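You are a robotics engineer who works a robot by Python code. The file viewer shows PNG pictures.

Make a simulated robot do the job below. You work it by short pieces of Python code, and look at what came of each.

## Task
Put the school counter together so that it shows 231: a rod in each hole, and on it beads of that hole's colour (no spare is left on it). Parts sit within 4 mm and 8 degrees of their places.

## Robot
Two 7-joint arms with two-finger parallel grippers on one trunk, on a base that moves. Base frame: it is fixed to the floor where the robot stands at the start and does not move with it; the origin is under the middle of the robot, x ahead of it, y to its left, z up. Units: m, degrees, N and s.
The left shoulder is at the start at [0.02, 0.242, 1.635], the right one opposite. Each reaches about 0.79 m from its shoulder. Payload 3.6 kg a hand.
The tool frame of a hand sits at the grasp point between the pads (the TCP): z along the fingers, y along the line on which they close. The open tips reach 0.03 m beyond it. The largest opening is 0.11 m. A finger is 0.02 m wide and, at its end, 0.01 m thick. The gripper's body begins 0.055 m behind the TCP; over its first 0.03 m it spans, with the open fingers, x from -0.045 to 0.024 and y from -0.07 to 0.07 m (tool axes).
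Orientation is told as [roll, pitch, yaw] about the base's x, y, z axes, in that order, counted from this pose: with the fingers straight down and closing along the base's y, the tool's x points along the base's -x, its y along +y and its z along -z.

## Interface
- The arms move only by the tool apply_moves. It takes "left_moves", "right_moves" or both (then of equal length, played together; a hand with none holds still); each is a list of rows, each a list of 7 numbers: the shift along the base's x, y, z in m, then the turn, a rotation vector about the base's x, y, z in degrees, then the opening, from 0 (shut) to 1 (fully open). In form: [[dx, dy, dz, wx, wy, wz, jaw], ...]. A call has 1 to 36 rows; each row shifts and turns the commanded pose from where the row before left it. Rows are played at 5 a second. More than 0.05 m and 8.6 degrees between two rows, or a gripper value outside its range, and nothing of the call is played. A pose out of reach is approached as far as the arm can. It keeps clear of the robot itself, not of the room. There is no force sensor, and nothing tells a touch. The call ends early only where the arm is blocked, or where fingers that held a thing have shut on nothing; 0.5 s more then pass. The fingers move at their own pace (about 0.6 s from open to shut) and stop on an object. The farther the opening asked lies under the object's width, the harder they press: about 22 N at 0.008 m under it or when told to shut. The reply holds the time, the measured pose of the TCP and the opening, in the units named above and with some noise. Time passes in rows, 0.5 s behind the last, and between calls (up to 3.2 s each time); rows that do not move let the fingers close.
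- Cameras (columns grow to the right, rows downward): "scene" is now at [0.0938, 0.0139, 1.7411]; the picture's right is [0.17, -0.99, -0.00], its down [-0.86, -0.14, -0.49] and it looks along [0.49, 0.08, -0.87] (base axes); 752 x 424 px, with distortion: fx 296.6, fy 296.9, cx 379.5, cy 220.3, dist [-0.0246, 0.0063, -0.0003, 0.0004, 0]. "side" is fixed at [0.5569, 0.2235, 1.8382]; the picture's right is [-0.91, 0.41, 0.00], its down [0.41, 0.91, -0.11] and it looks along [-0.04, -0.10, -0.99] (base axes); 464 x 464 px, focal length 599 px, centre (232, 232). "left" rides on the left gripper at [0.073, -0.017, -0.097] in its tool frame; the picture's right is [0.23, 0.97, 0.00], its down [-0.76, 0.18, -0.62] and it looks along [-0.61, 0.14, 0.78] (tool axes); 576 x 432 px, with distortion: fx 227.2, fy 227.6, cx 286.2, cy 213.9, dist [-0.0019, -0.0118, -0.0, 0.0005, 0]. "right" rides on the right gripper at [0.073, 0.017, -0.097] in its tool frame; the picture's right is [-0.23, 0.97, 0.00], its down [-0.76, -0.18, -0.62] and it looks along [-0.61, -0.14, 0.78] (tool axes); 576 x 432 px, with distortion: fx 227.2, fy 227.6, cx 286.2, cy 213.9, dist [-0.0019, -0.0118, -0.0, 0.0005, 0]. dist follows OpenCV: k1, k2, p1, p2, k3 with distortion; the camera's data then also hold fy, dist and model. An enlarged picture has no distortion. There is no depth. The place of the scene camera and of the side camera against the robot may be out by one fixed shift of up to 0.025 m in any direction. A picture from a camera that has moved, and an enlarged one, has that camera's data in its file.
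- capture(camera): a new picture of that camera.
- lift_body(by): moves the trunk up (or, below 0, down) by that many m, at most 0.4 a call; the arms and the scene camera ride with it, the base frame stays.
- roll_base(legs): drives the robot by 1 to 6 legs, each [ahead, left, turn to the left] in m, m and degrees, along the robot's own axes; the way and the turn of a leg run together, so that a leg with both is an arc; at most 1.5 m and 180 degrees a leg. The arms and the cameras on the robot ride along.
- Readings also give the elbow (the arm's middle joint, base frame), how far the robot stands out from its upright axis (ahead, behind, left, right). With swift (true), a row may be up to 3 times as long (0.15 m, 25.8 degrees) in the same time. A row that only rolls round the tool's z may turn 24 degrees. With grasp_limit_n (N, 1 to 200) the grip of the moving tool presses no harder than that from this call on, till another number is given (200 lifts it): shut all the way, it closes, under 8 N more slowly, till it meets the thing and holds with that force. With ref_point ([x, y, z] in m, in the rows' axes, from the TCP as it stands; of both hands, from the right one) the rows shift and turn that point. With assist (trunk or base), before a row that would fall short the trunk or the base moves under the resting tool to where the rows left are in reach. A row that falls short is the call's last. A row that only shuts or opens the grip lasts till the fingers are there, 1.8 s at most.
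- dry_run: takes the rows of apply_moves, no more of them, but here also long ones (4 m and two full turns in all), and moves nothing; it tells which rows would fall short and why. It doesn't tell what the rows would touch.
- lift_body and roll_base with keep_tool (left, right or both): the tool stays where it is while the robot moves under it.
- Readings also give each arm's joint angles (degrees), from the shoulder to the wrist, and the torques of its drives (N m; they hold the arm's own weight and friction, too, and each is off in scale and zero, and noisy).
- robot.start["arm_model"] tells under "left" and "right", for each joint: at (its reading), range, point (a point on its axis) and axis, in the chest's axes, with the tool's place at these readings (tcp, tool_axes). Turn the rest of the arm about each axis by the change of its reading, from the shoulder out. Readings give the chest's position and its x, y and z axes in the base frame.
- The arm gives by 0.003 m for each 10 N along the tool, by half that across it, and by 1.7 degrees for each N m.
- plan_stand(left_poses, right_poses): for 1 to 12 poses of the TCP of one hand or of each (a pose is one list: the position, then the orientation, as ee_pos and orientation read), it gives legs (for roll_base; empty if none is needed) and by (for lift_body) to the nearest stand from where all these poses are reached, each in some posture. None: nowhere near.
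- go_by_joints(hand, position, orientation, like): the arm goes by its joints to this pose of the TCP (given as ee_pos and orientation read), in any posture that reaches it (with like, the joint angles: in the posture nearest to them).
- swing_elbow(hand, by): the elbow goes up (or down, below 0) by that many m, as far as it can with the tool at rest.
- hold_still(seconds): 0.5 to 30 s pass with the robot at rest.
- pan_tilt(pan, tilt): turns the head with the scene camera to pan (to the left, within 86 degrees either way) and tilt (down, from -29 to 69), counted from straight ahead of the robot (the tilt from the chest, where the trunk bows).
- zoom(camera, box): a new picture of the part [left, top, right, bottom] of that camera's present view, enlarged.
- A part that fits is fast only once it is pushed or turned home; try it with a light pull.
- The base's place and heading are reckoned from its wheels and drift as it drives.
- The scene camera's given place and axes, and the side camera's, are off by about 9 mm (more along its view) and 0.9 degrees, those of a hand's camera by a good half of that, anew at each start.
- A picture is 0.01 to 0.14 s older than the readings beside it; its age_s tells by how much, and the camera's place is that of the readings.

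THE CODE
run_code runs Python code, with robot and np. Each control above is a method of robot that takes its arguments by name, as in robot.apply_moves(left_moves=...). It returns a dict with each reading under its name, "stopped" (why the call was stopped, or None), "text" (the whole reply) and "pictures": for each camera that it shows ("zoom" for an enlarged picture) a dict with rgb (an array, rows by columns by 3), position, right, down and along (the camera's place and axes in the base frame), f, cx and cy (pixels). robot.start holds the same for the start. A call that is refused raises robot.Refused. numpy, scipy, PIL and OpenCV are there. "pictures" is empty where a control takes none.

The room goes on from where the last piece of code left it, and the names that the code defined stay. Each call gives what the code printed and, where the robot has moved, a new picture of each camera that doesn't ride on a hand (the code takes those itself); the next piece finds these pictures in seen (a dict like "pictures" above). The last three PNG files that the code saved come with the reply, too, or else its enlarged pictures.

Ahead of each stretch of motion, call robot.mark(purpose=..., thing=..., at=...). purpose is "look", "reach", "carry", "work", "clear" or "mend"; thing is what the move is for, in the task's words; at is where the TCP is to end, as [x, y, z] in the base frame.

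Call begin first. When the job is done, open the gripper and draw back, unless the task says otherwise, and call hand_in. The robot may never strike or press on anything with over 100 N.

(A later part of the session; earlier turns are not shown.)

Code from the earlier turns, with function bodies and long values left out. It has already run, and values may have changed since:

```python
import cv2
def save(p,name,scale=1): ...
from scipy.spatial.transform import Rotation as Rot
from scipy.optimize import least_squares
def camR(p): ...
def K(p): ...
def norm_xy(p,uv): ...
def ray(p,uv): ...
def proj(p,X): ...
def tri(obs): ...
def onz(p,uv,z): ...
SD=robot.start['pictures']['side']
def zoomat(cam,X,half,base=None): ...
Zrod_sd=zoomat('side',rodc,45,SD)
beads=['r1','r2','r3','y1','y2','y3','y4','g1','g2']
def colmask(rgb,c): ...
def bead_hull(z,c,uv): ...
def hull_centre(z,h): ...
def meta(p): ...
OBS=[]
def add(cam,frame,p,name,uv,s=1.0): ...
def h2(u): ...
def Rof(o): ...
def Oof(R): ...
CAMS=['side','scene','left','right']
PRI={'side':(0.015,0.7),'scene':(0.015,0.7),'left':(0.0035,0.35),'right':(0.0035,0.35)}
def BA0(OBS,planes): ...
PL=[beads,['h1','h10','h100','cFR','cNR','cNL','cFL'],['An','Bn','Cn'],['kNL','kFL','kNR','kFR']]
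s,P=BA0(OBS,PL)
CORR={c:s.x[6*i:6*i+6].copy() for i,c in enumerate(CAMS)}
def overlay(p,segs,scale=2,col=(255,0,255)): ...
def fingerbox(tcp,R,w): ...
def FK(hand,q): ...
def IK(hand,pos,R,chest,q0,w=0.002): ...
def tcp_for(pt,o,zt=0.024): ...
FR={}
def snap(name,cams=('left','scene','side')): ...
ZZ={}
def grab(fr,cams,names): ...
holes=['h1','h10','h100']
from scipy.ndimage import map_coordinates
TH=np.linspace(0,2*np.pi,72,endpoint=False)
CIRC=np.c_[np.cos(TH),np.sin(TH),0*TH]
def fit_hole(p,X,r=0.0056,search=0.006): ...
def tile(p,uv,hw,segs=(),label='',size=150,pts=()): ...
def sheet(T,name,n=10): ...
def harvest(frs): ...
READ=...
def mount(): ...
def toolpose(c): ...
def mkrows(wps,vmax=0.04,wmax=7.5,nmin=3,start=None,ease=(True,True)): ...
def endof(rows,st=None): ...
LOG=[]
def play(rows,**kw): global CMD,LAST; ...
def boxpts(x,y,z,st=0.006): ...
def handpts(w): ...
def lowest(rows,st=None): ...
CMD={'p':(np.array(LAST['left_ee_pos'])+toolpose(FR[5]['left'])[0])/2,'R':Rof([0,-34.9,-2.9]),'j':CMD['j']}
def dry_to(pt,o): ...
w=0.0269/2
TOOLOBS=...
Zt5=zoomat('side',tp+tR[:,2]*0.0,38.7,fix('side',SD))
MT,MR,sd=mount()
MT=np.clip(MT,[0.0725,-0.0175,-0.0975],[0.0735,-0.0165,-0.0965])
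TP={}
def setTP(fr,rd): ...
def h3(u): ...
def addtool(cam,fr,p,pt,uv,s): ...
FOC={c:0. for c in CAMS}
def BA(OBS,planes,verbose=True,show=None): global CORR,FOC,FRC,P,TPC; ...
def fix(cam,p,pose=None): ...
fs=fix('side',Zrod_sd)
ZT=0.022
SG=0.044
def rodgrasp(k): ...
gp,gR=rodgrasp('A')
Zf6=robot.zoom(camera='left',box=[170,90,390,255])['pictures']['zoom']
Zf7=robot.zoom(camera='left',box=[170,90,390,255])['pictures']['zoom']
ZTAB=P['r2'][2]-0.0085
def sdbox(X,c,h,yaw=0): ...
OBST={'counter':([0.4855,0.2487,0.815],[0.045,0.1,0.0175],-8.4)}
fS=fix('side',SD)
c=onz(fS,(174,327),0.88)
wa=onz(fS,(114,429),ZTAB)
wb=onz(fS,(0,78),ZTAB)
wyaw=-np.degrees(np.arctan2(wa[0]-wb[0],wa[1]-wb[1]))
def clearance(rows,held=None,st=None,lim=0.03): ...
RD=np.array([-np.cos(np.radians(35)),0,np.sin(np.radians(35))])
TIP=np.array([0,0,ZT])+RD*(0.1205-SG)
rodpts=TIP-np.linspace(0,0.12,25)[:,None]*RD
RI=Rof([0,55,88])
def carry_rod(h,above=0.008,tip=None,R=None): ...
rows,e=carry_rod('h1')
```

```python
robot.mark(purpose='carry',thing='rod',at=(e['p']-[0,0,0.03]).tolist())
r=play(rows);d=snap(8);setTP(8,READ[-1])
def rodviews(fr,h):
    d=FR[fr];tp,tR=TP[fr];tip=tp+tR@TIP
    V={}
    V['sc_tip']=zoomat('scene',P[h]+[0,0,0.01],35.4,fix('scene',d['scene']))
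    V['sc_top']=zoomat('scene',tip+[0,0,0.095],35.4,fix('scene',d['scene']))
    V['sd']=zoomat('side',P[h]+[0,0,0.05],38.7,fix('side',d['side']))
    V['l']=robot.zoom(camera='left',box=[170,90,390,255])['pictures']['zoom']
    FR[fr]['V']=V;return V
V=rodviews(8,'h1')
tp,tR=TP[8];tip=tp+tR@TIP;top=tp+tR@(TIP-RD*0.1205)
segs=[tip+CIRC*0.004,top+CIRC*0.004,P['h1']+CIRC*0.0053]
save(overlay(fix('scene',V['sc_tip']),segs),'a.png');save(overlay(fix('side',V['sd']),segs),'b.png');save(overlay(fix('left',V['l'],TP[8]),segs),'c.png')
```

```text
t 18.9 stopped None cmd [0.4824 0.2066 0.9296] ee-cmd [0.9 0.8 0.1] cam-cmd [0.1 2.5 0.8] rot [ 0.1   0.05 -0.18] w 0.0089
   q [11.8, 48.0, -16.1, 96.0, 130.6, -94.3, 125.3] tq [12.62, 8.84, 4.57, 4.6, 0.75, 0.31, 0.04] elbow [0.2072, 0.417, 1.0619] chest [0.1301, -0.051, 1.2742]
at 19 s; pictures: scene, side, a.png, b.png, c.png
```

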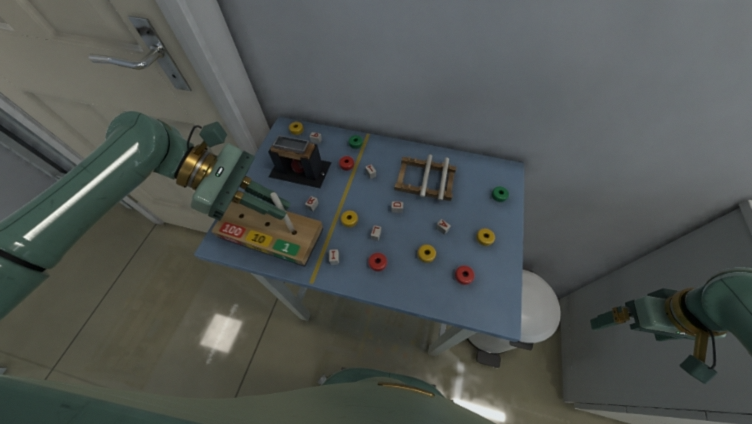

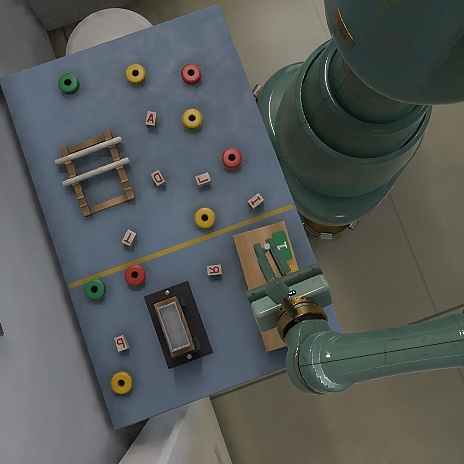

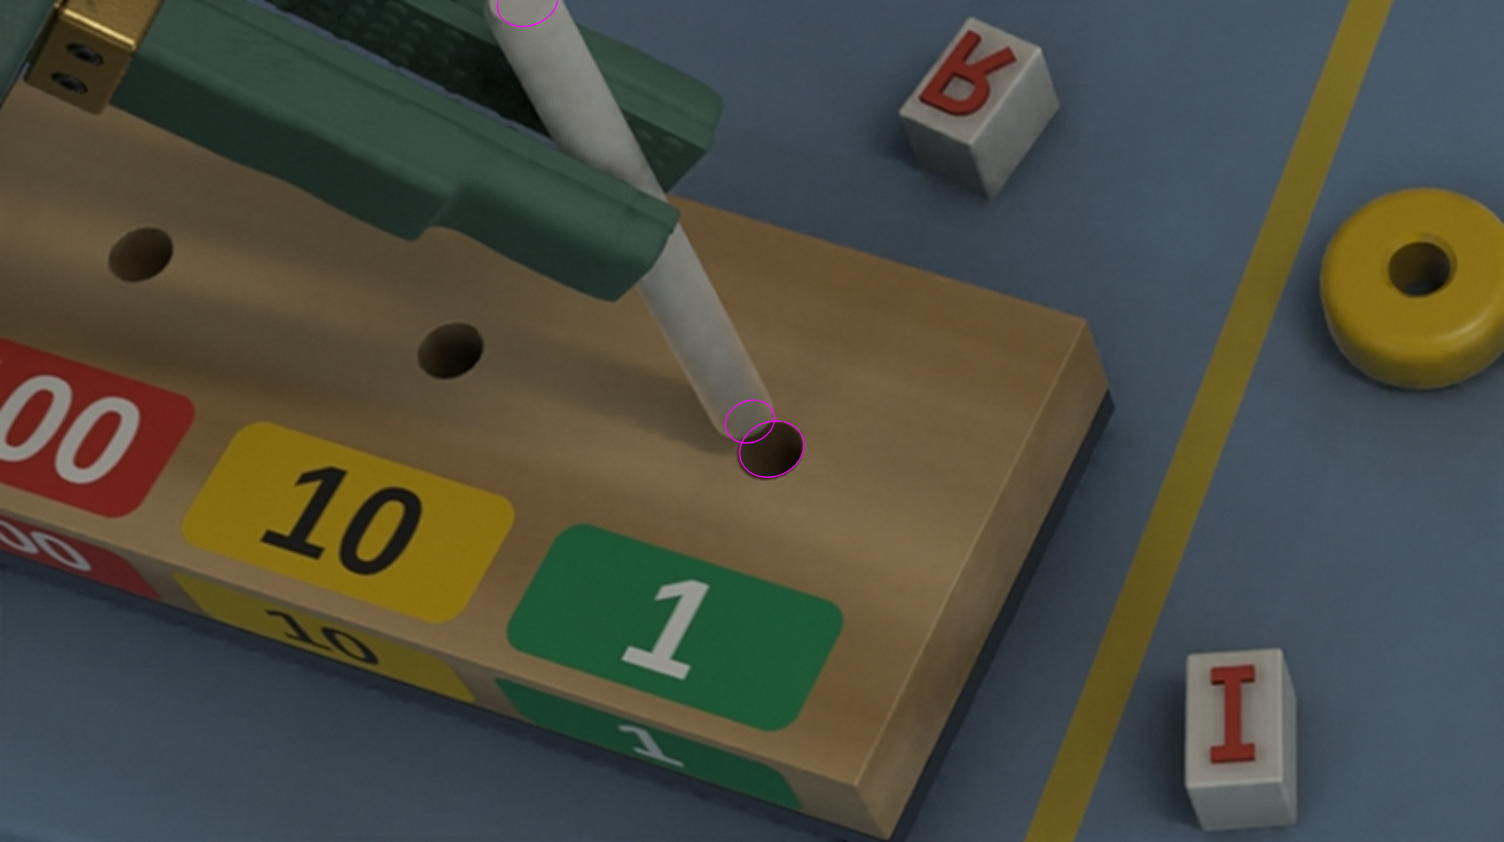

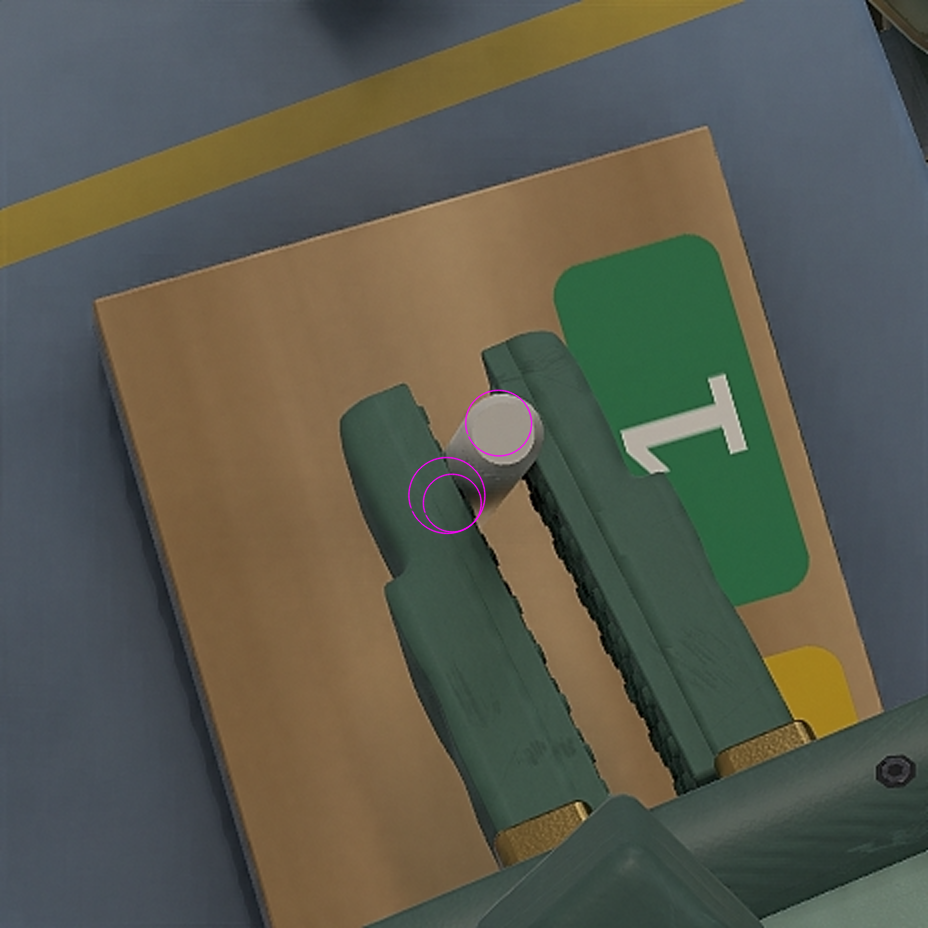

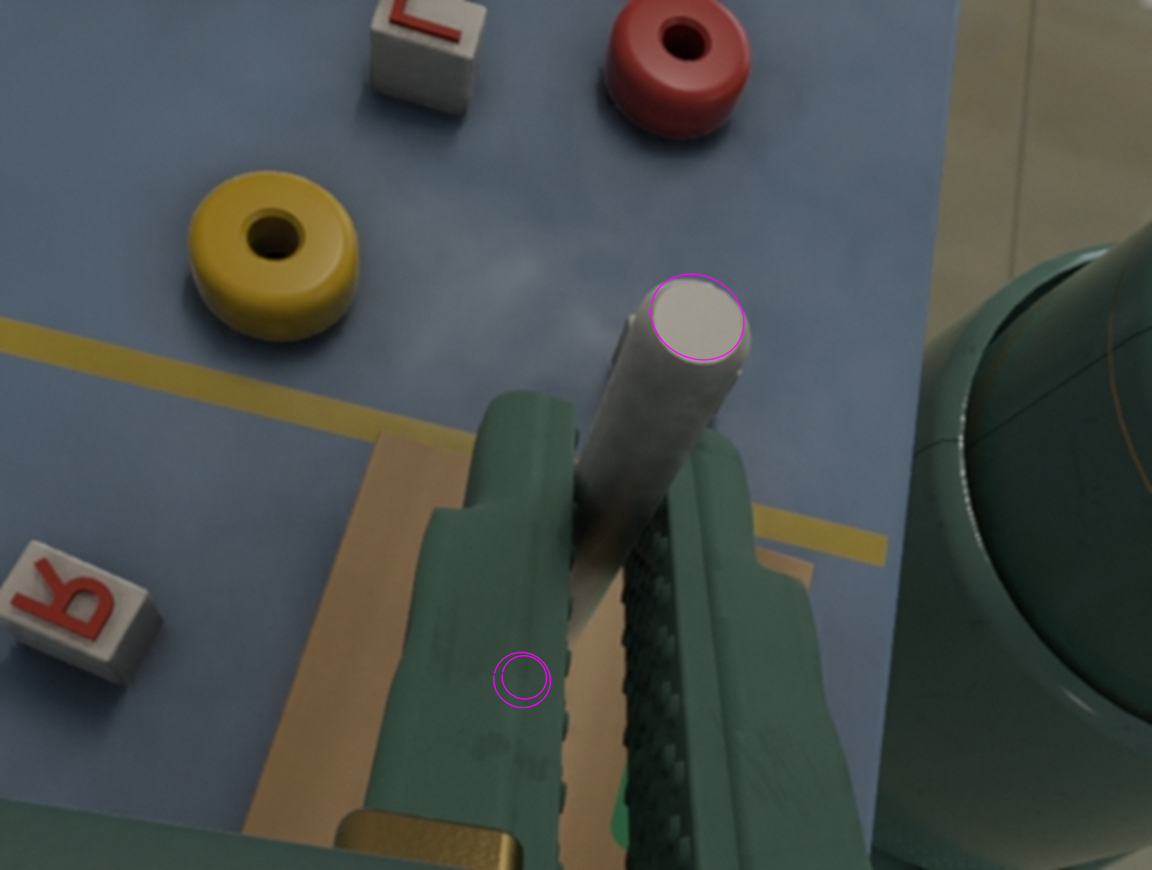

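```python
def edge_search(img,uv,nrm,rng=3.0):
    t=np.arange(-rng-1,rng+1.01,0.25);Q=uv[:,None,:]+nrm[:,None,:]*t[None,:,None]
    I=np.stack([map_coordinates(img[...,c],[Q[...,1],Q[...,0]],order=1,mode='nearest') for c in range(3)],-1)
    G=np.linalg.norm(I[:,4:]-I[:,:-4],axis=2);tt=t[2:-2]
    k=G[:,2:-2].argmax(1)+2;idx=k[:,None]+np.arange(-2,3);g=np.take_along_axis(G,idx,1)
    a=(2*g[:,0]-g[:,1]-2*g[:,2]-g[:,3]+2*g[:,4])/14;b=(-2*g[:,0]-g[:,1]+g[:,3]+2*g[:,4])/10
    off=np.clip(-b/(2*np.minimum(a,-1e-6)),-2,2)*0.25
    H,W=img.shape[:2];ok=(g[:,2]>5)&(k>2)&(k<G.shape[1]-3)&(uv.min(1)>5)&(uv[:,0]<W-6)&(uv[:,1]<H-6)
    return uv+nrm*(tt[k]+off)[:,None],ok
def blur(p): return cv2.GaussianBlur(p['rgb'].astype(np.float32),(0,0),0.7)
def ring(c,ax,r,th=TH):
    a=np.cross([0,1.,0],ax);a/=np.linalg.norm(a);b=np.cross(ax,a);return c+r*(np.outer(np.cos(th),a)+np.outer(np.sin(th),b))
def fit_circle(p,c,r,ax=np.array([0,0,1.]),rngs=(6,3,2),sel=None,fixr=False):
    img=blur(p);x=np.array([0,0,r*1e3]);th=TH if sel is None else TH[sel]
    def model(x,dt=0): return proj(p,ring(c+[x[0]*1e-3,x[1]*1e-3,0],ax,r if fixr else x[2]*1e-3,th+dt))
    for rg in rngs:
        uv=model(x);tg=model(x,0.01)-uv;n=np.c_[tg[:,1],-tg[:,0]];n/=np.linalg.norm(n,axis=1)[:,None]
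        q,ok=edge_search(img,uv,n,rg)
        s=least_squares(lambda x:((model(x)-q)*n).sum(1)[ok],x,loss='cauchy',f_scale=rg/6);x=s.x
    return c+[x[0]*1e-3,x[1]*1e-3,0],x[2],np.median(np.abs(s.fun)),q[ok]
def rod_sil(p,top,ax,L,ss):
    o=p['position'];out=[]
    v=o-top;v=v-ax*(v@ax);dist=np.linalg.norm(v);v/=dist;u=np.cross(ax,v);R=0.005;sn=R/dist
    for sg in(-1,1): out.append(top-np.outer(ss,ax)+R*(sg*u*np.sqrt(1-sn*sn)+v*sn))
    return out,u,v
def fit_rod(p,top,ax0,L=0.12,ss=None,rngs=(6,3,2),end=True):
    """direction of the rod from its outline, the top being known"""
    img=blur(p);ss=np.r_[np.linspace(0.004,0.026,10),np.linspace(0.085,0.116,16)] if ss is None else ss
    al=np.radians(np.linspace(-50,50,21))
    def model(x,d=0):
        ax=ax0+[x[0]*1e-2,x[1]*1e-2,0];ax=ax/np.linalg.norm(ax);(a,b),u,v=rod_sil(p,top,ax,L,ss+d*1e-3)
        e=top-ax*L+0.004*(np.outer(np.cos(al+d*0.01),v)+np.outer(np.sin(al+d*0.01),u))
        e2=top-ax*(L-0.001)+0.005*(np.outer(np.cos(al+d*0.01),v)+np.outer(np.sin(al+d*0.01),u))
        return proj(p,np.vstack([a,b,e2] if end else [a,b])),ax
    x=np.zeros(2)
    for rg in rngs:
        uv=model(x)[0];tg=model(x,1)[0]-uv;n=np.c_[tg[:,1],-tg[:,0]];n/=np.linalg.norm(n,axis=1)[:,None]
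        q,ok=edge_search(img,uv,n,rg)
        s=least_squares(lambda x:((model(x)[0]-q)*n).sum(1)[ok],x,loss='cauchy',f_scale=rg/4);x=s.x
    return model(x)[1],np.median(np.abs(s.fun)),q[ok]
def rod_measure(fr,h,top0=None):
    V=FR[fr]['V'];tp,tR=TP[fr];top=tp+tR@(TIP-RD*0.1205) if top0 is None else top0;T=[];ob=[]
    for k,cam in(('sd','side'),('sc_top','scene'),('l','left')):
        f=fix(cam,V[k],TP[fr] if cam=='left' else None);c,r,e,q=fit_circle(f,top,0.004)
        uv=proj(f,c)[0];ob.append((f,uv));print(k,((c-top)*1e3).round(2),'r',round(r,2),'res',round(e,2));T.append(tile(f,uv,40,pts=q[::2],size=400))
        V[k+'_uv']=uv
    X,e=tri(ob[:2]);print('top side+scene',X.round(4),e,'vs model',((X-top)*1e3).round(2),'vs hole',((X-P[h])*1e3).round(2))
    f=fix('scene',V['sc_tip'])
    ax,e,q=fit_rod(f,X,-(tR@RD));print('axis',np.degrees(ax[:2]).round(2),'model',np.degrees(-(tR@RD)[:2]).round(2),'res',round(e,2))
    print('tip-hole seen',((X-ax*0.12-P[h])*1e3).round(2),' by tool axis',((X+tR@RD*0.12-P[h])*1e3).round(2))
    T.append(tile(f,proj(f,X-ax*0.117)[0],45,[proj(f,P[h]+CIRC*0.0053)],pts=q,size=400))
    for hn in holes:
        c,r,qq=fit_hole(f,P[hn],0.0053,0.001);print(hn,((c-P[hn])*1e3).round(2),round(r,2),round(qq,2))
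    sheet(T,'a.png',4);return X,ax
X,ax=rod_measure(8,'h1')
grab(8,('left','scene'),beads);grab(8,('scene',),['h10','h100']);T=harvest([8]);sheet(T,'b.png',12)
```

```text
sd [-0.23  0.87  0.  ] r 4.32 res 0.39
sc_top [0.28 1.5  0.  ] r 3.8 res 0.12
l [-0.12  0.49  0.  ] r 3.87 res 0.24
top side+scene [0.4821 0.1912 0.9623] [0.0001, 0.0001] vs model [-0.2   0.97  0.86] vs hole [  0.33   2.62 129.8 ]
axis [-0.24  0.03] model [ 0.05 -0.04] res 0.14
tip-hole seen [0.84 2.54 9.8 ]  by tool axis [0.22 2.71 9.8 ]
h1 [-0.38  0.12  0.  ] 5.27 0.6
h10 [-0.12  0.14  0.  ] 5.3 0.61
h100 [-0.18  0.1   0.  ] 5.29 0.57
at 19 s; pictures: a.png, b.png
```

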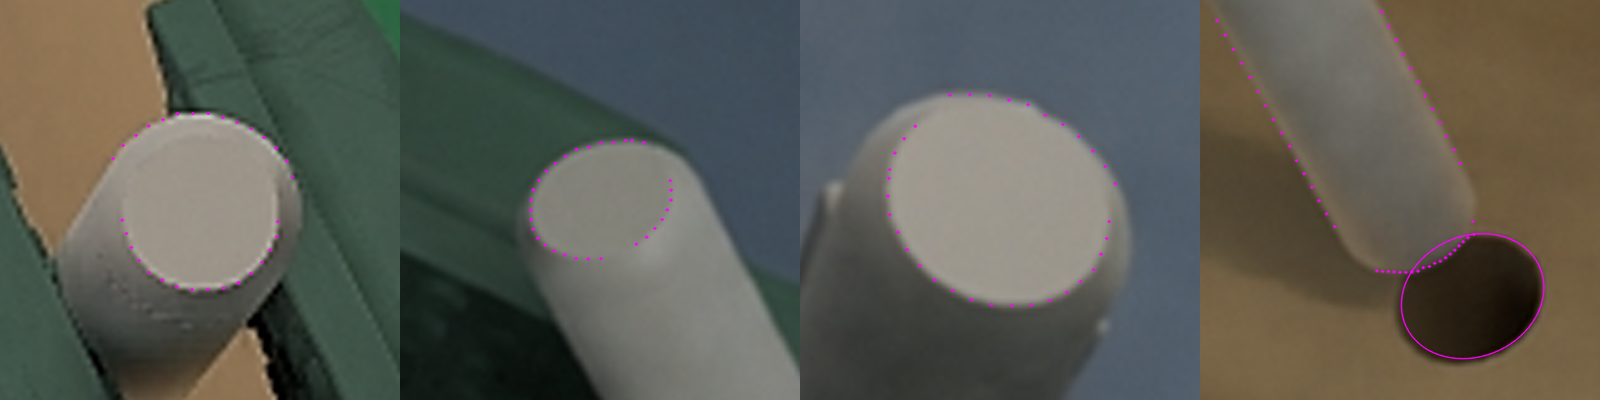

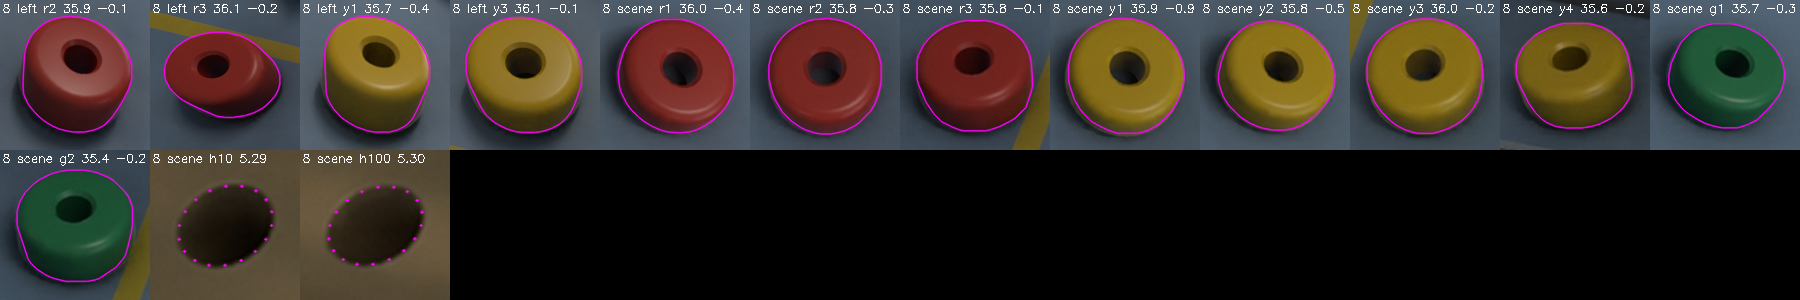

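```python
def rod_measure(fr,h,top0=None):
    V=FR[fr]['V'];tp,tR=TP[fr];top=tp+tR@TOP if top0 is None else top0;T=[];ob=[]
    for k,cam in(('sd','side'),('sc_top','scene'),('l','left')):
        f=fix(cam,V[k],TP[fr] if cam=='left' else None)
        c,r,e,q=fit_circle(f,top,0.0038,rngs=(8,4,2,1.25,1.25),fixr=True)
        uv=proj(f,c)[0];ob.append((f,uv));print(k,((c-top)*1e3).round(2),'n',len(q),'res',round(e,2));T.append(tile(f,uv,40,pts=proj(f,c+CIRC[::3]*0.0038),size=400))
        V[k+'_uv']=uv
    X,e=tri(ob[:2]);print('top side+scene',X.round(4),e,'vs model',((X-top)*1e3).round(2),'vs hole',((X-P[h])*1e3).round(2),'vs cmd',((X-CMD['p']-CMD['R']@TOP)*1e3).round(2))
    f=fix('scene',V['sc_tip']);Lv=min(0.12,X[2]-P[h][2])
    ax,e,q=fit_rod(f,X,-(tR@RD),ss=np.r_[np.linspace(0.004,0.026,10),np.linspace(0.08,Lv-0.004,16)],end=Lv>=0.12);print('axis',np.degrees(ax[:2]).round(2),'model',np.degrees(-(tR@RD)[:2]).round(2),'res',round(e,2))
    print('tip-hole seen',((X-ax*0.12-P[h])*1e3).round(2),' by tool axis',((X+tR@RD*0.12-P[h])*1e3).round(2))
    T.append(tile(f,proj(f,X-ax*Lv)[0],45,[],pts=list(q)+list(proj(f,P[h]+CIRC[::4]*0.0053)),size=400))
    sheet(T,'a.png',4);return X,ax
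TOP=TIP-RD*0.1205
X,ax=rod_measure(8,'h1')
err=((X-ax*0.12)+(X+TP[8][1]@RD*0.12))/2-P['h1'];print(err)
assert np.abs(err[:2]).max()<0.004
dv=np.array([-err[0],-err[1],-(err[2]-0.002)])
rows=[[*(dv*k),0,0,0,0.0] for k in(0.6,0.4)]
r=play([[float(a) for a in q] for q in rows]);d=snap(9);setTP(9,READ[-1]);rodviews(9,'h1');X,ax=rod_measure(9,'h1')
```

```text
sd [-0.37  0.37  0.  ] n 34 res 0.23
sc_top [0.27 1.51 0.  ] n 60 res 0.11
l [-0.08  0.58  0.  ] n 57 res 0.09
top side+scene [0.4819 0.1909 0.9628] [0.0002, 0.0002] vs model [-0.39  0.62  1.32] vs hole [1.3000e-01 2.2600e+00 1.3026e+02] vs cmd [0.13 2.26 1.76]
axis [-0.23 -0.06] model [ 0.05 -0.04] res 0.16
tip-hole seen [ 0.61  2.39 10.26]  by tool axis [ 0.02  2.35 10.26]
[0.00031454 0.00236967 0.0102593 ]
t 19.6 stopped None cmd [0.482  0.2042 0.9214] ee-cmd [0.5 1.9 0. ] cam-cmd [0.4 2.3 0.1] rot [ 0.3  -0.13 -0.04] w 0.0089
   q [11.7, 47.1, -16.6, 95.1, 129.6, -93.9, 124.3] tq [11.29, 7.97, 4.89, 5.18, 0.63, 0.42, 0.02] elbow [0.2041, 0.4123, 1.0599] chest [0.1303, -0.051, 1.2742]
sd [-0.15 -0.29  0.  ] n 31 res 0.28
sc_top [0.21 0.65 0.  ] n 56 res 0.11
l [-0.09  0.58  0.  ] n 57 res 0.08
top side+scene [0.4816 0.1881 0.9537] [0.0002, 0.0002] vs model [-0.22 -0.05  0.98] vs hole [ -0.15  -0.46 121.23] vs cmd [0.16 1.91 0.99]
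axis [0.48 0.5 ] model [-0.08 -0.23] res 0.33
tip-hole seen [-1.15 -1.5   1.24]  by tool axis [0.02 0.03 1.24]
at 20 s; pictures: scene, side, a.png
```

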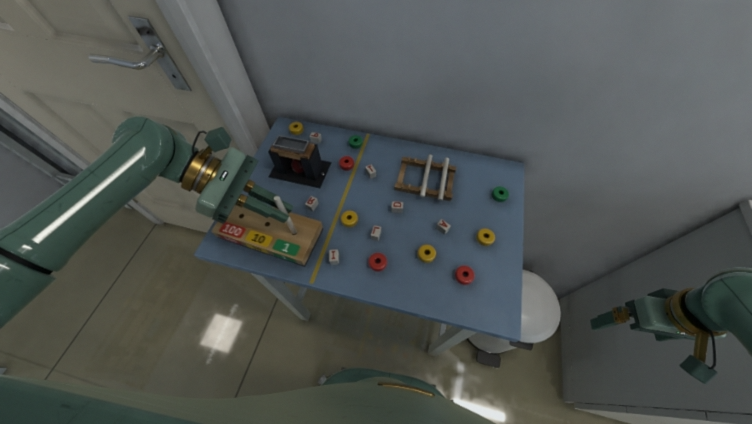

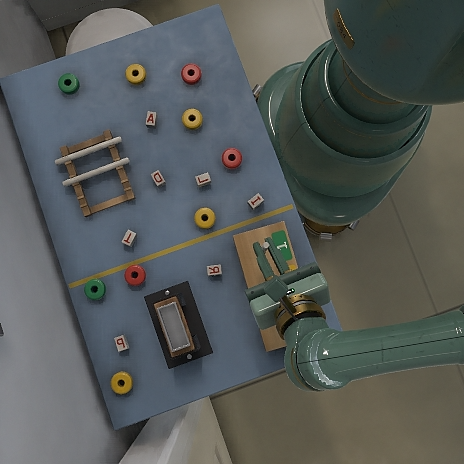

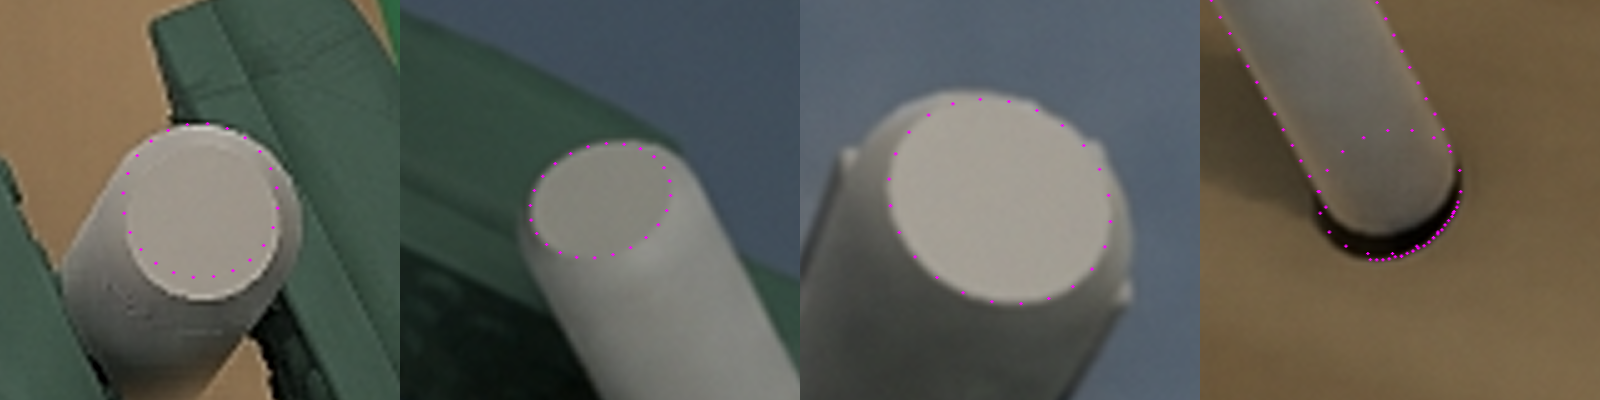

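```python
def fit_top_side(p,c):
    img=blur(p);v=p['position']-c;a0=np.arctan2(v[1],v[0])
    th=np.r_[a0+np.radians(np.linspace(-60,120,30)),a0+np.pi+np.radians(np.linspace(-85,85,30))];rr=np.r_[[0.0038]*30,[0.005]*30];dz=np.r_[[0]*30,[-0.0012]*30]
    def model(x,dt=0): return proj(p,c+[x[0]*1e-3,x[1]*1e-3,0]+np.c_[rr*np.cos(th+dt),rr*np.sin(th+dt),dz])
    uv=model([0,0]);tg=model([0,0],0.01)-uv;n=np.c_[tg[:,1],-tg[:,0]];n/=np.linalg.norm(n,axis=1)[:,None]
    n*=np.sign(((uv-uv.mean(0))*n).sum(1))[:,None];g=img[...,2]
    def sc(x):
        uv=model(x);a=uv-n;b=uv+n;e=map_coordinates(g,a.T[::-1],order=1)-map_coordinates(g,b.T[::-1],order=1);return -(np.sign(e)*np.sqrt(abs(e))).mean()
    G=np.arange(-3,3.01,0.15);x=np.array(min((sc([a,b]),a,b) for a in G for b in G)[1:])
    for rg in(1.5,1.25):
        q,ok=edge_search(img,model(x),n,rg);s=least_squares(lambda x:((model(x)-q)*n).sum(1)[ok],x,loss='cauchy',f_scale=0.5);x=s.x
    return c+[x[0]*1e-3,x[1]*1e-3,0],3.8,np.median(np.abs(s.fun)),q[ok]
def rod_measure(fr,h,top0=None,inhand=True,verbose=True):
    V=FR[fr]['V'];tp,tR=TP[fr];top=tp+tR@TOP if top0 is None else top0;T=[];ob=[]
    for k,cam in(('sd','side'),('sc_top','scene'),('l','left'))[:3 if inhand else 2]:
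        f=fix(cam,V[k],TP[fr] if cam=='left' else None)
        c,r,e,q=fit_top_side(f,top) if cam=='side' else fit_circle(f,top,0.0038,rngs=(8,4,2,1.25,1.25),fixr=True)
        uv=proj(f,c)[0];ob.append((f,uv));print(k,((c-top)*1e3).round(2),'n',len(q),'res',round(e,2),uv.round(1));T.append(tile(f,uv,40,pts=proj(f,c+CIRC[::3]*0.0038),size=300))
        V[k+'_uv']=uv
    X,e=tri(ob[:2]);print('top side+scene',X.round(4),e,'vs model',((X-top)*1e3).round(2),'vs hole',((X-P[h])*1e3).round(2),'vs cmd',((X-CMD['p']-CMD['R']@TOP)*1e3).round(2))
    f=fix('scene',V['sc_tip']);Lv=min(0.12,X[2]-P[h][2]);a0=-(CMD['R']@RD) if inhand else np.array([0,0,1.])
    ax,e,q=fit_rod(f,X,a0,ss=np.r_[np.linspace(0.004,0.026,10),np.linspace(0.08,Lv-0.004,16)],end=X[2]-P[h][2]>0.1195,rngs=(3,2,1.5));print('axis',np.degrees(ax[:2]).round(2),'read',np.degrees(-(tR@RD)[:2]).round(2),'res',round(e,2))
    print('tip-hole seen',((X-ax*0.12-P[h])*1e3).round(2),' by read axis',((X+tR@RD*0.12-P[h])*1e3).round(2))
    T.append(tile(f,proj(f,X-ax*Lv)[0],45,[],pts=list(q)+list(proj(f,P[h]+CIRC[::4]*0.0053)),size=300))
    sheet(T,'a.png',4);return X,ax
np.set_printoptions(suppress=True)
X,ax=rod_measure(8,'h1')
X,ax=rod_measure(9,'h1')
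```

```text
sd [0.03 1.43 0.  ] n 60 res 0.12 [251.2 216.4]
sc_top [0.27 1.51 0.  ] n 60 res 0.11 [346.2 156.9]
l [-0.08  0.58  0.  ] n 57 res 0.09 [348.6 160.9]
top side+scene [0.4823 0.1916 0.9617] [0.0, 0.0] vs model [0.08 1.4  0.26] vs hole [  0.61   3.05 129.2 ] vs cmd [0.93 5.41 8.95]
axis [-0.25  0.13] read [ 0.05 -0.04] res 0.12
tip-hole seen [1.14 2.77 9.2 ]  by read axis [0.5  3.14 9.2 ]
sd [0.24 0.76 0.  ] n 60 res 0.09 [245.5 209.1]
sc_top [0.21 0.65 0.  ] n 56 res 0.11 [351.  160.5]
l [-0.09  0.58  0.  ] n 57 res 0.08 [348.6 160.9]
top side+scene [0.482  0.1889 0.9527] [0.0, 0.0] vs model [ 0.25  0.73 -0.1 ] vs hole [  0.32   0.32 120.15] vs cmd [ 0.63  2.69 -0.09]
axis [-0.23  0.11] read [-0.08 -0.23] res 0.14
tip-hole seen [0.8  0.1  0.15]  by read axis [0.49 0.81 0.15]
at 20 s; pictures: a.png
```

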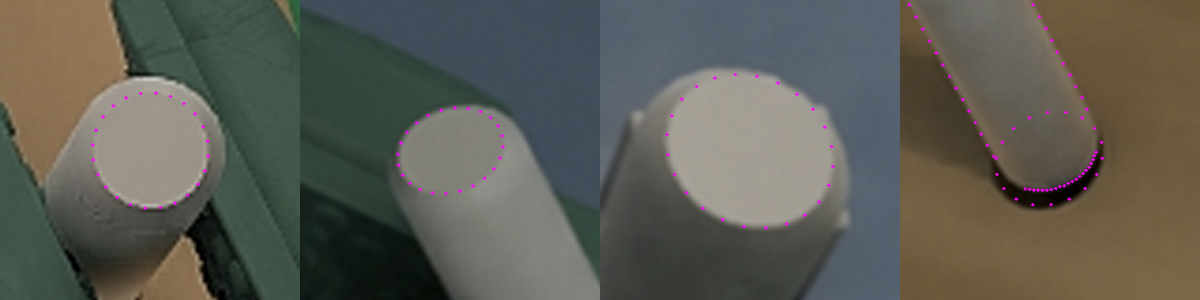

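```python
def steps(ds,j=None):
    j=CMD['j'] if j is None else j
    return [[float(d[0])*1e-3,float(d[1])*1e-3,float(d[2])*1e-3,0,0,0,float(j)] for d in ds]
robot.mark(purpose='work',thing='rod',at=(CMD['p']-[0,0,0.025]).tolist())
r=play(steps([(-0.7,-0.2,-0.7),(0,0,-2),(0,0,-3.3),(0,0,-5),(0,0,-5),(0,0,-4)]));d=snap(10);setTP(10,READ[-1]);rodviews(10,'h1');X,ax=rod_measure(10,'h1')
```

```text
t 21.2 stopped None cmd [0.4813 0.204  0.9014] ee-cmd [ 0.6  0.7 -0.9] cam-cmd [1.7 0.8 0.7] rot [ 0.2   0.11 -0.26] w 0.0089
   q [11.5, 45.3, -17.3, 91.9, 128.3, -93.7, 121.3] tq [12.43, 7.56, 4.59, 4.84, 0.63, 0.37, -0.02] elbow [0.2057, 0.407, 1.0494] chest [0.1301, -0.051, 1.2742]
sd [0.03 1.87 0.  ] n 60 res 0.13 [241.3 214.9]
sc_top [-0.06  1.71  0.  ] n 52 res 0.11 [348.5 162.2]
l [-0.04  0.56  0.  ] n 58 res 0.09 [348.3 160.8]
top side+scene [0.4819 0.1885 0.9324] [0.0, 0.0] vs model [ 0.03  1.83 -0.2 ] vs hole [ 0.13 -0.04 99.91] vs cmd [ 1.14  2.53 -0.34]
axis [1.78 1.69] read [ 0.1  -0.12] res 0.11
tip-hole seen [ -3.6   -3.58 -19.98]  by read axis [ -0.08   0.21 -20.09]
at 21 s; pictures: scene, side, a.png
```

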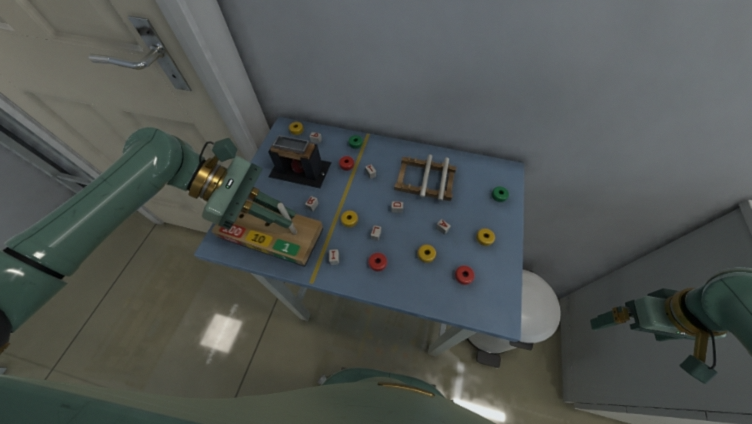

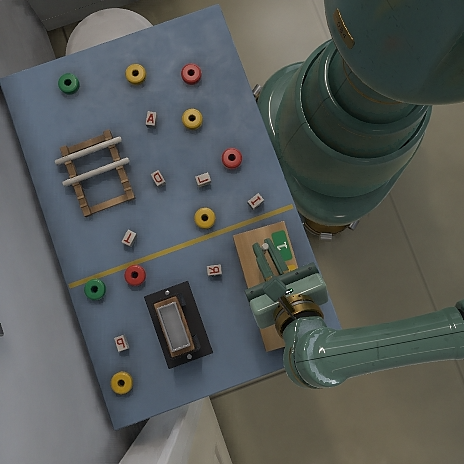

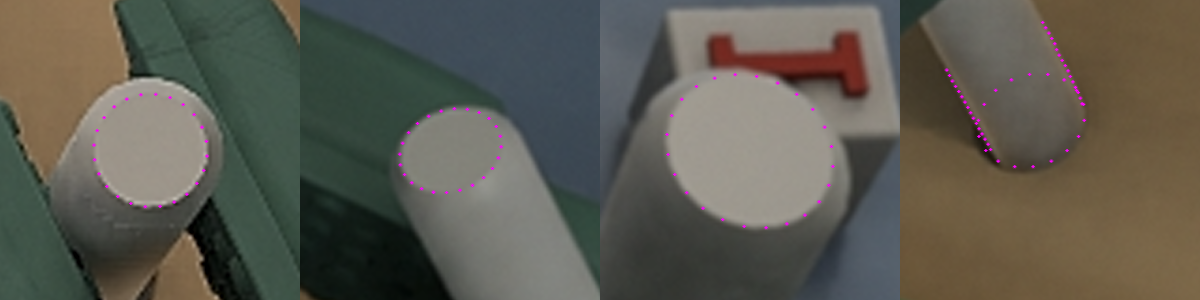

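```python
def force(r,ref):
    q=np.array(r['left_joint angles']);p0,R0_,_=FK('left',q);p0=p0+R0_[:,2]*0.022;J=[]
    for i in range(7):
        dq=q.copy();dq[i]+=0.1;p,R_,_=FK('left',dq);J.append((p+R_[:,2]*0.022-p0)/np.radians(0.1))
    J=np.array(J)@np.array(r['chest axes']);dt=np.array(r['left_joint torques'])-np.array(ref);W=1/np.array([0.8,0.7,0.3,0.3,0.1,0.1,0.1])
    return np.linalg.lstsq(J*W[:,None],dt*W,rcond=None)[0].round(1)
TQ0=np.mean([l[1]['left_joint torques'] for l in LOG[-3:]],axis=0)
r=play(steps([(0,0,-2.5),(0,0,-2.5),(0,0,-2)]));d=snap(11);setTP(11,READ[-1]);rodviews(11,'h1');X,ax=rod_measure(11,'h1');print('force by hand',force(r,TQ0))
```

```text
t 21.9 stopped None cmd [0.4813 0.204  0.8944] ee-cmd [1.  1.  1.6] cam-cmd [0.1 1.5 2.9] rot [ 0.09 -0.35  0.09] w 0.0089
   q [11.3, 44.9, -17.2, 91.3, 128.0, -93.4, 120.3] tq [9.67, 6.95, 2.7, 3.43, -0.08, -0.06, -0.01] elbow [0.2039, 0.4049, 1.0507] chest [0.1302, -0.0502, 1.2752]
sd [0.05 1.4  0.  ] n 60 res 0.11 [243.  215.7]
sc_top [0.43 1.75 0.  ] n 55 res 0.12 [347.8 163.7]
l [-0.04  0.56  0.  ] n 60 res 0.11 [348.3 160.7]
top side+scene [0.4812 0.1887 0.9286] [0.0, 0.0] vs model [0.09 1.44 0.61] vs hole [-0.53  0.12 96.12] vs cmd [0.49 2.69 2.88]
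axis [1.87 2.14] read [-0.29 -0.02] res 0.11
tip-hole seen [ -4.44  -4.37 -23.73]  by read axis [  0.07   0.15 -23.88]
force by hand [-0.4 -2.  -6.3]
at 22 s; pictures: scene, side, a.png
```

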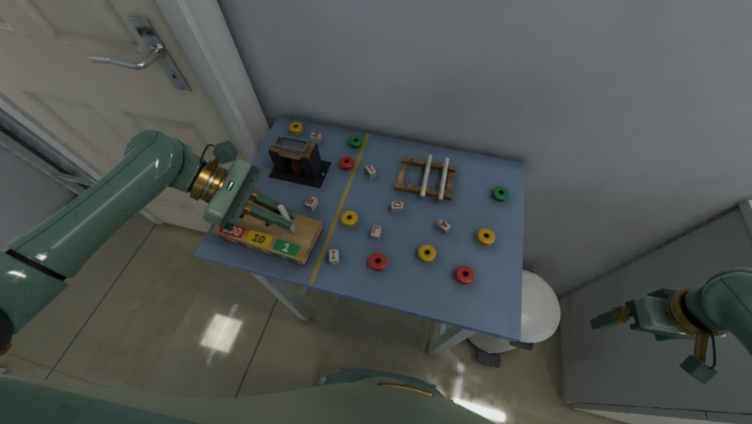

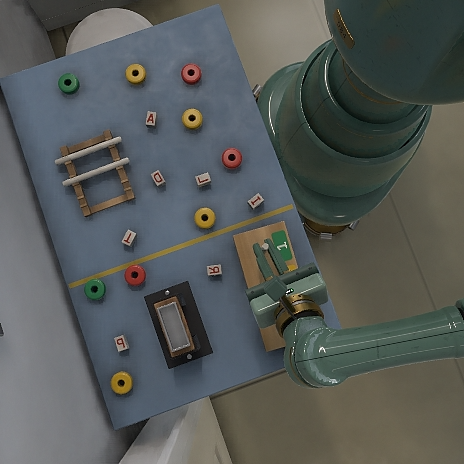

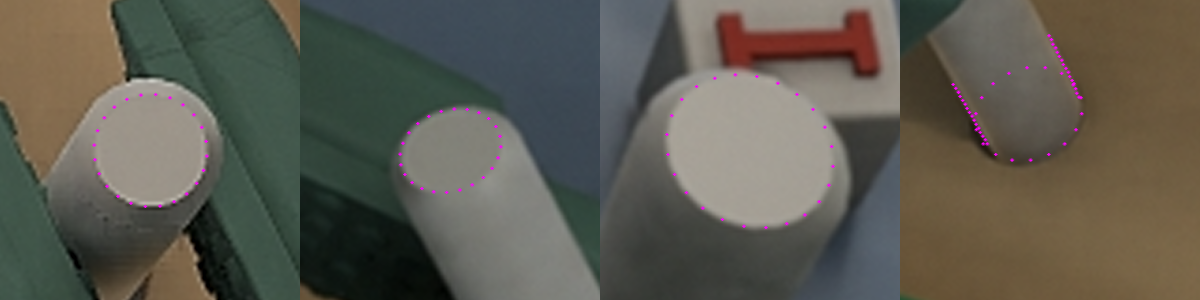

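```python
T=[]
for key,hn in [((1,'side','h10'),'h100'),((3,'side','h1'),'h1'),((3,'side','h10'),'h10'),((3,'side','h100'),'h100')]:
    f=fix('side',ZZ[key]);f['rgb']=(255*(f['rgb']/255.)**0.5).astype(np.uint8)
    pts=[]
    for dd in(0,0.024,0.03): pts+=list(proj(f,P[hn]-[0,0,dd]+CIRC[::6]*0.0053))
    T.append(tile(f,proj(f,P[hn])[0],f['f']*0.008,pts=pts,size=450))
sheet(T,'a.png',4)
```

```text
at 22 s; pictures: a.png
```

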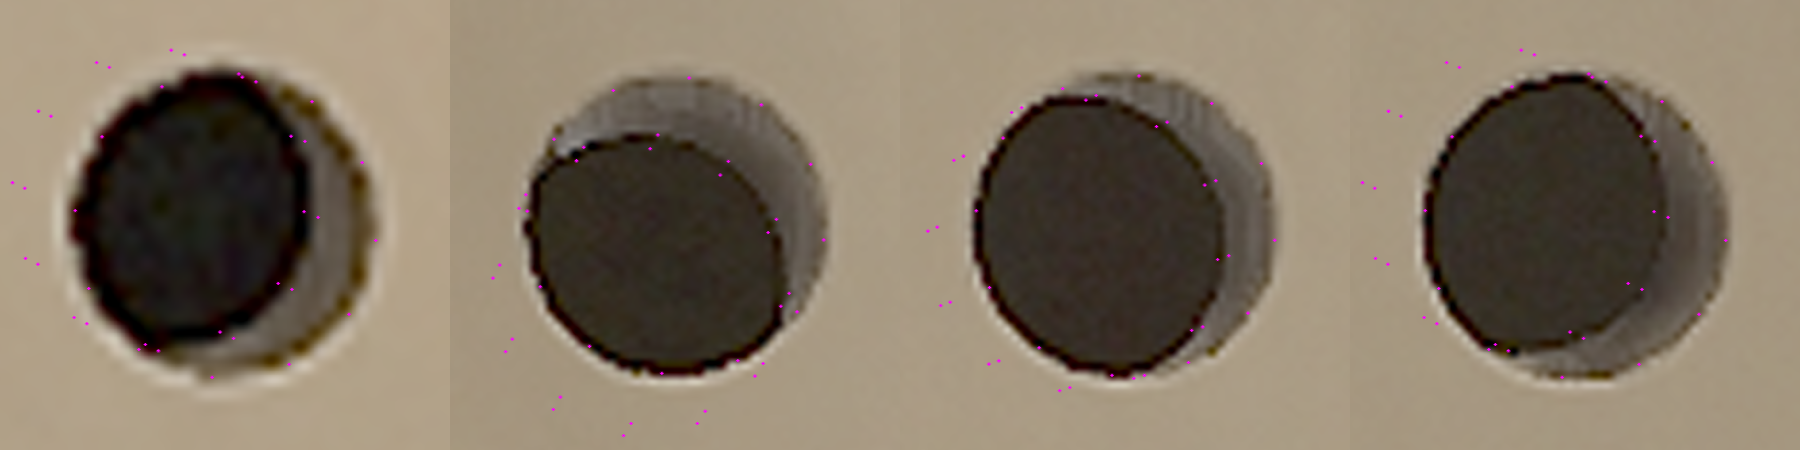

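```python
r=play(steps([(0.2,0,-3),(0.2,0,-3)]));d=snap(12);setTP(12,READ[-1]);rodviews(12,'h1');X,ax=rod_measure(12,'h1');print('force by hand',force(r,TQ0))
```

```text
t 22.7 stopped None cmd [0.4817 0.204  0.8884] ee-cmd [1.3 0.6 6.7] cam-cmd [1.4 0.5 7.1] rot [-0.91 -0.19 -0.07] w 0.0088
   q [11.6, 44.3, -17.4, 89.8, 128.9, -93.8, 119.3] tq [3.72, 7.02, 1.05, -0.37, -2.57, -0.39, -0.03] elbow [0.2064, 0.4035, 1.0493] chest [0.127, -0.0507, 1.2733]
sd [-0.27  0.84  0.  ] n 60 res 0.13 [238.3 214.8]
sc_top [0.76 1.67 0.  ] n 56 res 0.12 [342.6 161.4]
l [-0.01 -1.28  0.  ] n 58 res 0.22 [348.9 151.2]
top side+scene [0.4822 0.188  0.9285] [0.0, 0.0] vs model [-0.12  0.92  1.53] vs hole [ 0.45 -0.6  95.96] vs cmd [1.06 1.97 8.72]
axis [2.17 1.63] read [-0.17  0.94] res 0.12
tip-hole seen [ -4.1   -4.01 -23.91]  by read axis [  0.8   -2.58 -24.03]
force by hand [  4.   -1.4 -20.3]
at 23 s; pictures: scene, side, a.png
```

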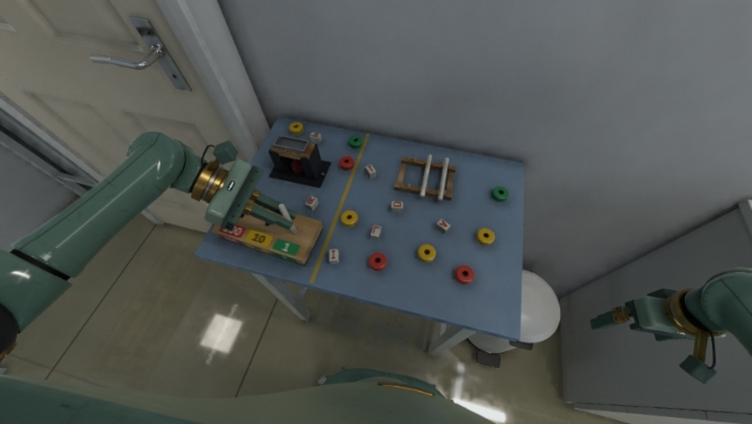

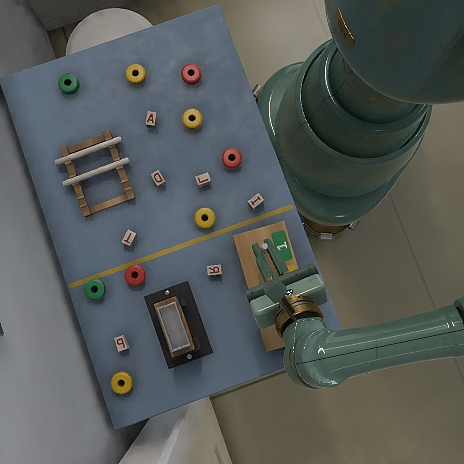

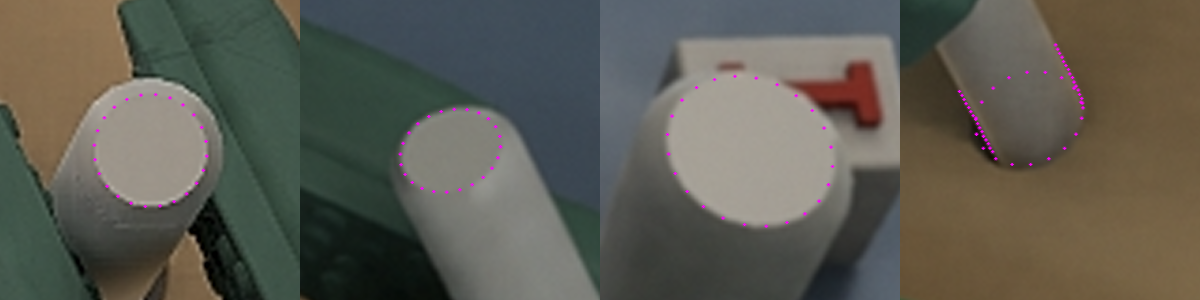

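```python
r=play(steps([(-0.2,0,4),(0,0,3.5),(0,0,1.7)]));d=snap(13);setTP(13,READ[-1]);rodviews(13,'h1');X,ax=rod_measure(13,'h1');print('force by hand',force(r,TQ0))
f=fix('scene',FR[13]['V']['sc_tip'])
save(overlay(f,[[P[n]] for n in('cNR','cFR','cNRb')]),'b.png')
```

```text
t 23.6 stopped None cmd [0.4815 0.204  0.8976] ee-cmd [ 0.4 -0.   0.2] cam-cmd [ 1.6  0.9 -0. ] rot [-0.01 -0.17 -0.05] w 0.0087
   q [11.4, 45.1, -17.5, 91.3, 128.3, -93.2, 120.2] tq [11.53, 8.77, 5.34, 4.56, 0.54, 0.3, -0.02] elbow [0.2044, 0.4083, 1.0515] chest [0.1316, -0.0508, 1.2749]
sd [-0.21  0.65  0.  ] n 60 res 0.11 [239.2 210.6]
sc_top [0.65 1.38 0.  ] n 56 res 0.16 [348.7 162.6]
l [-0.27 -1.43  0.  ] n 60 res 0.22 [350.5 150.6]
top side+scene [0.4817 0.1872 0.9304] [0.0, 0.0] vs model [-0.1   0.73  1.32] vs hole [-0.04 -1.34 97.9 ] vs cmd [0.77 1.23 1.46]
axis [2.28 1.11] read [-0.19  0.08] res 0.1
tip-hole seen [ -4.81  -3.66 -21.99]  by read axis [  0.36  -1.51 -22.1 ]
force by hand [-0.   2.   0.6]
at 24 s; pictures: scene, side, a.png, b.png
```

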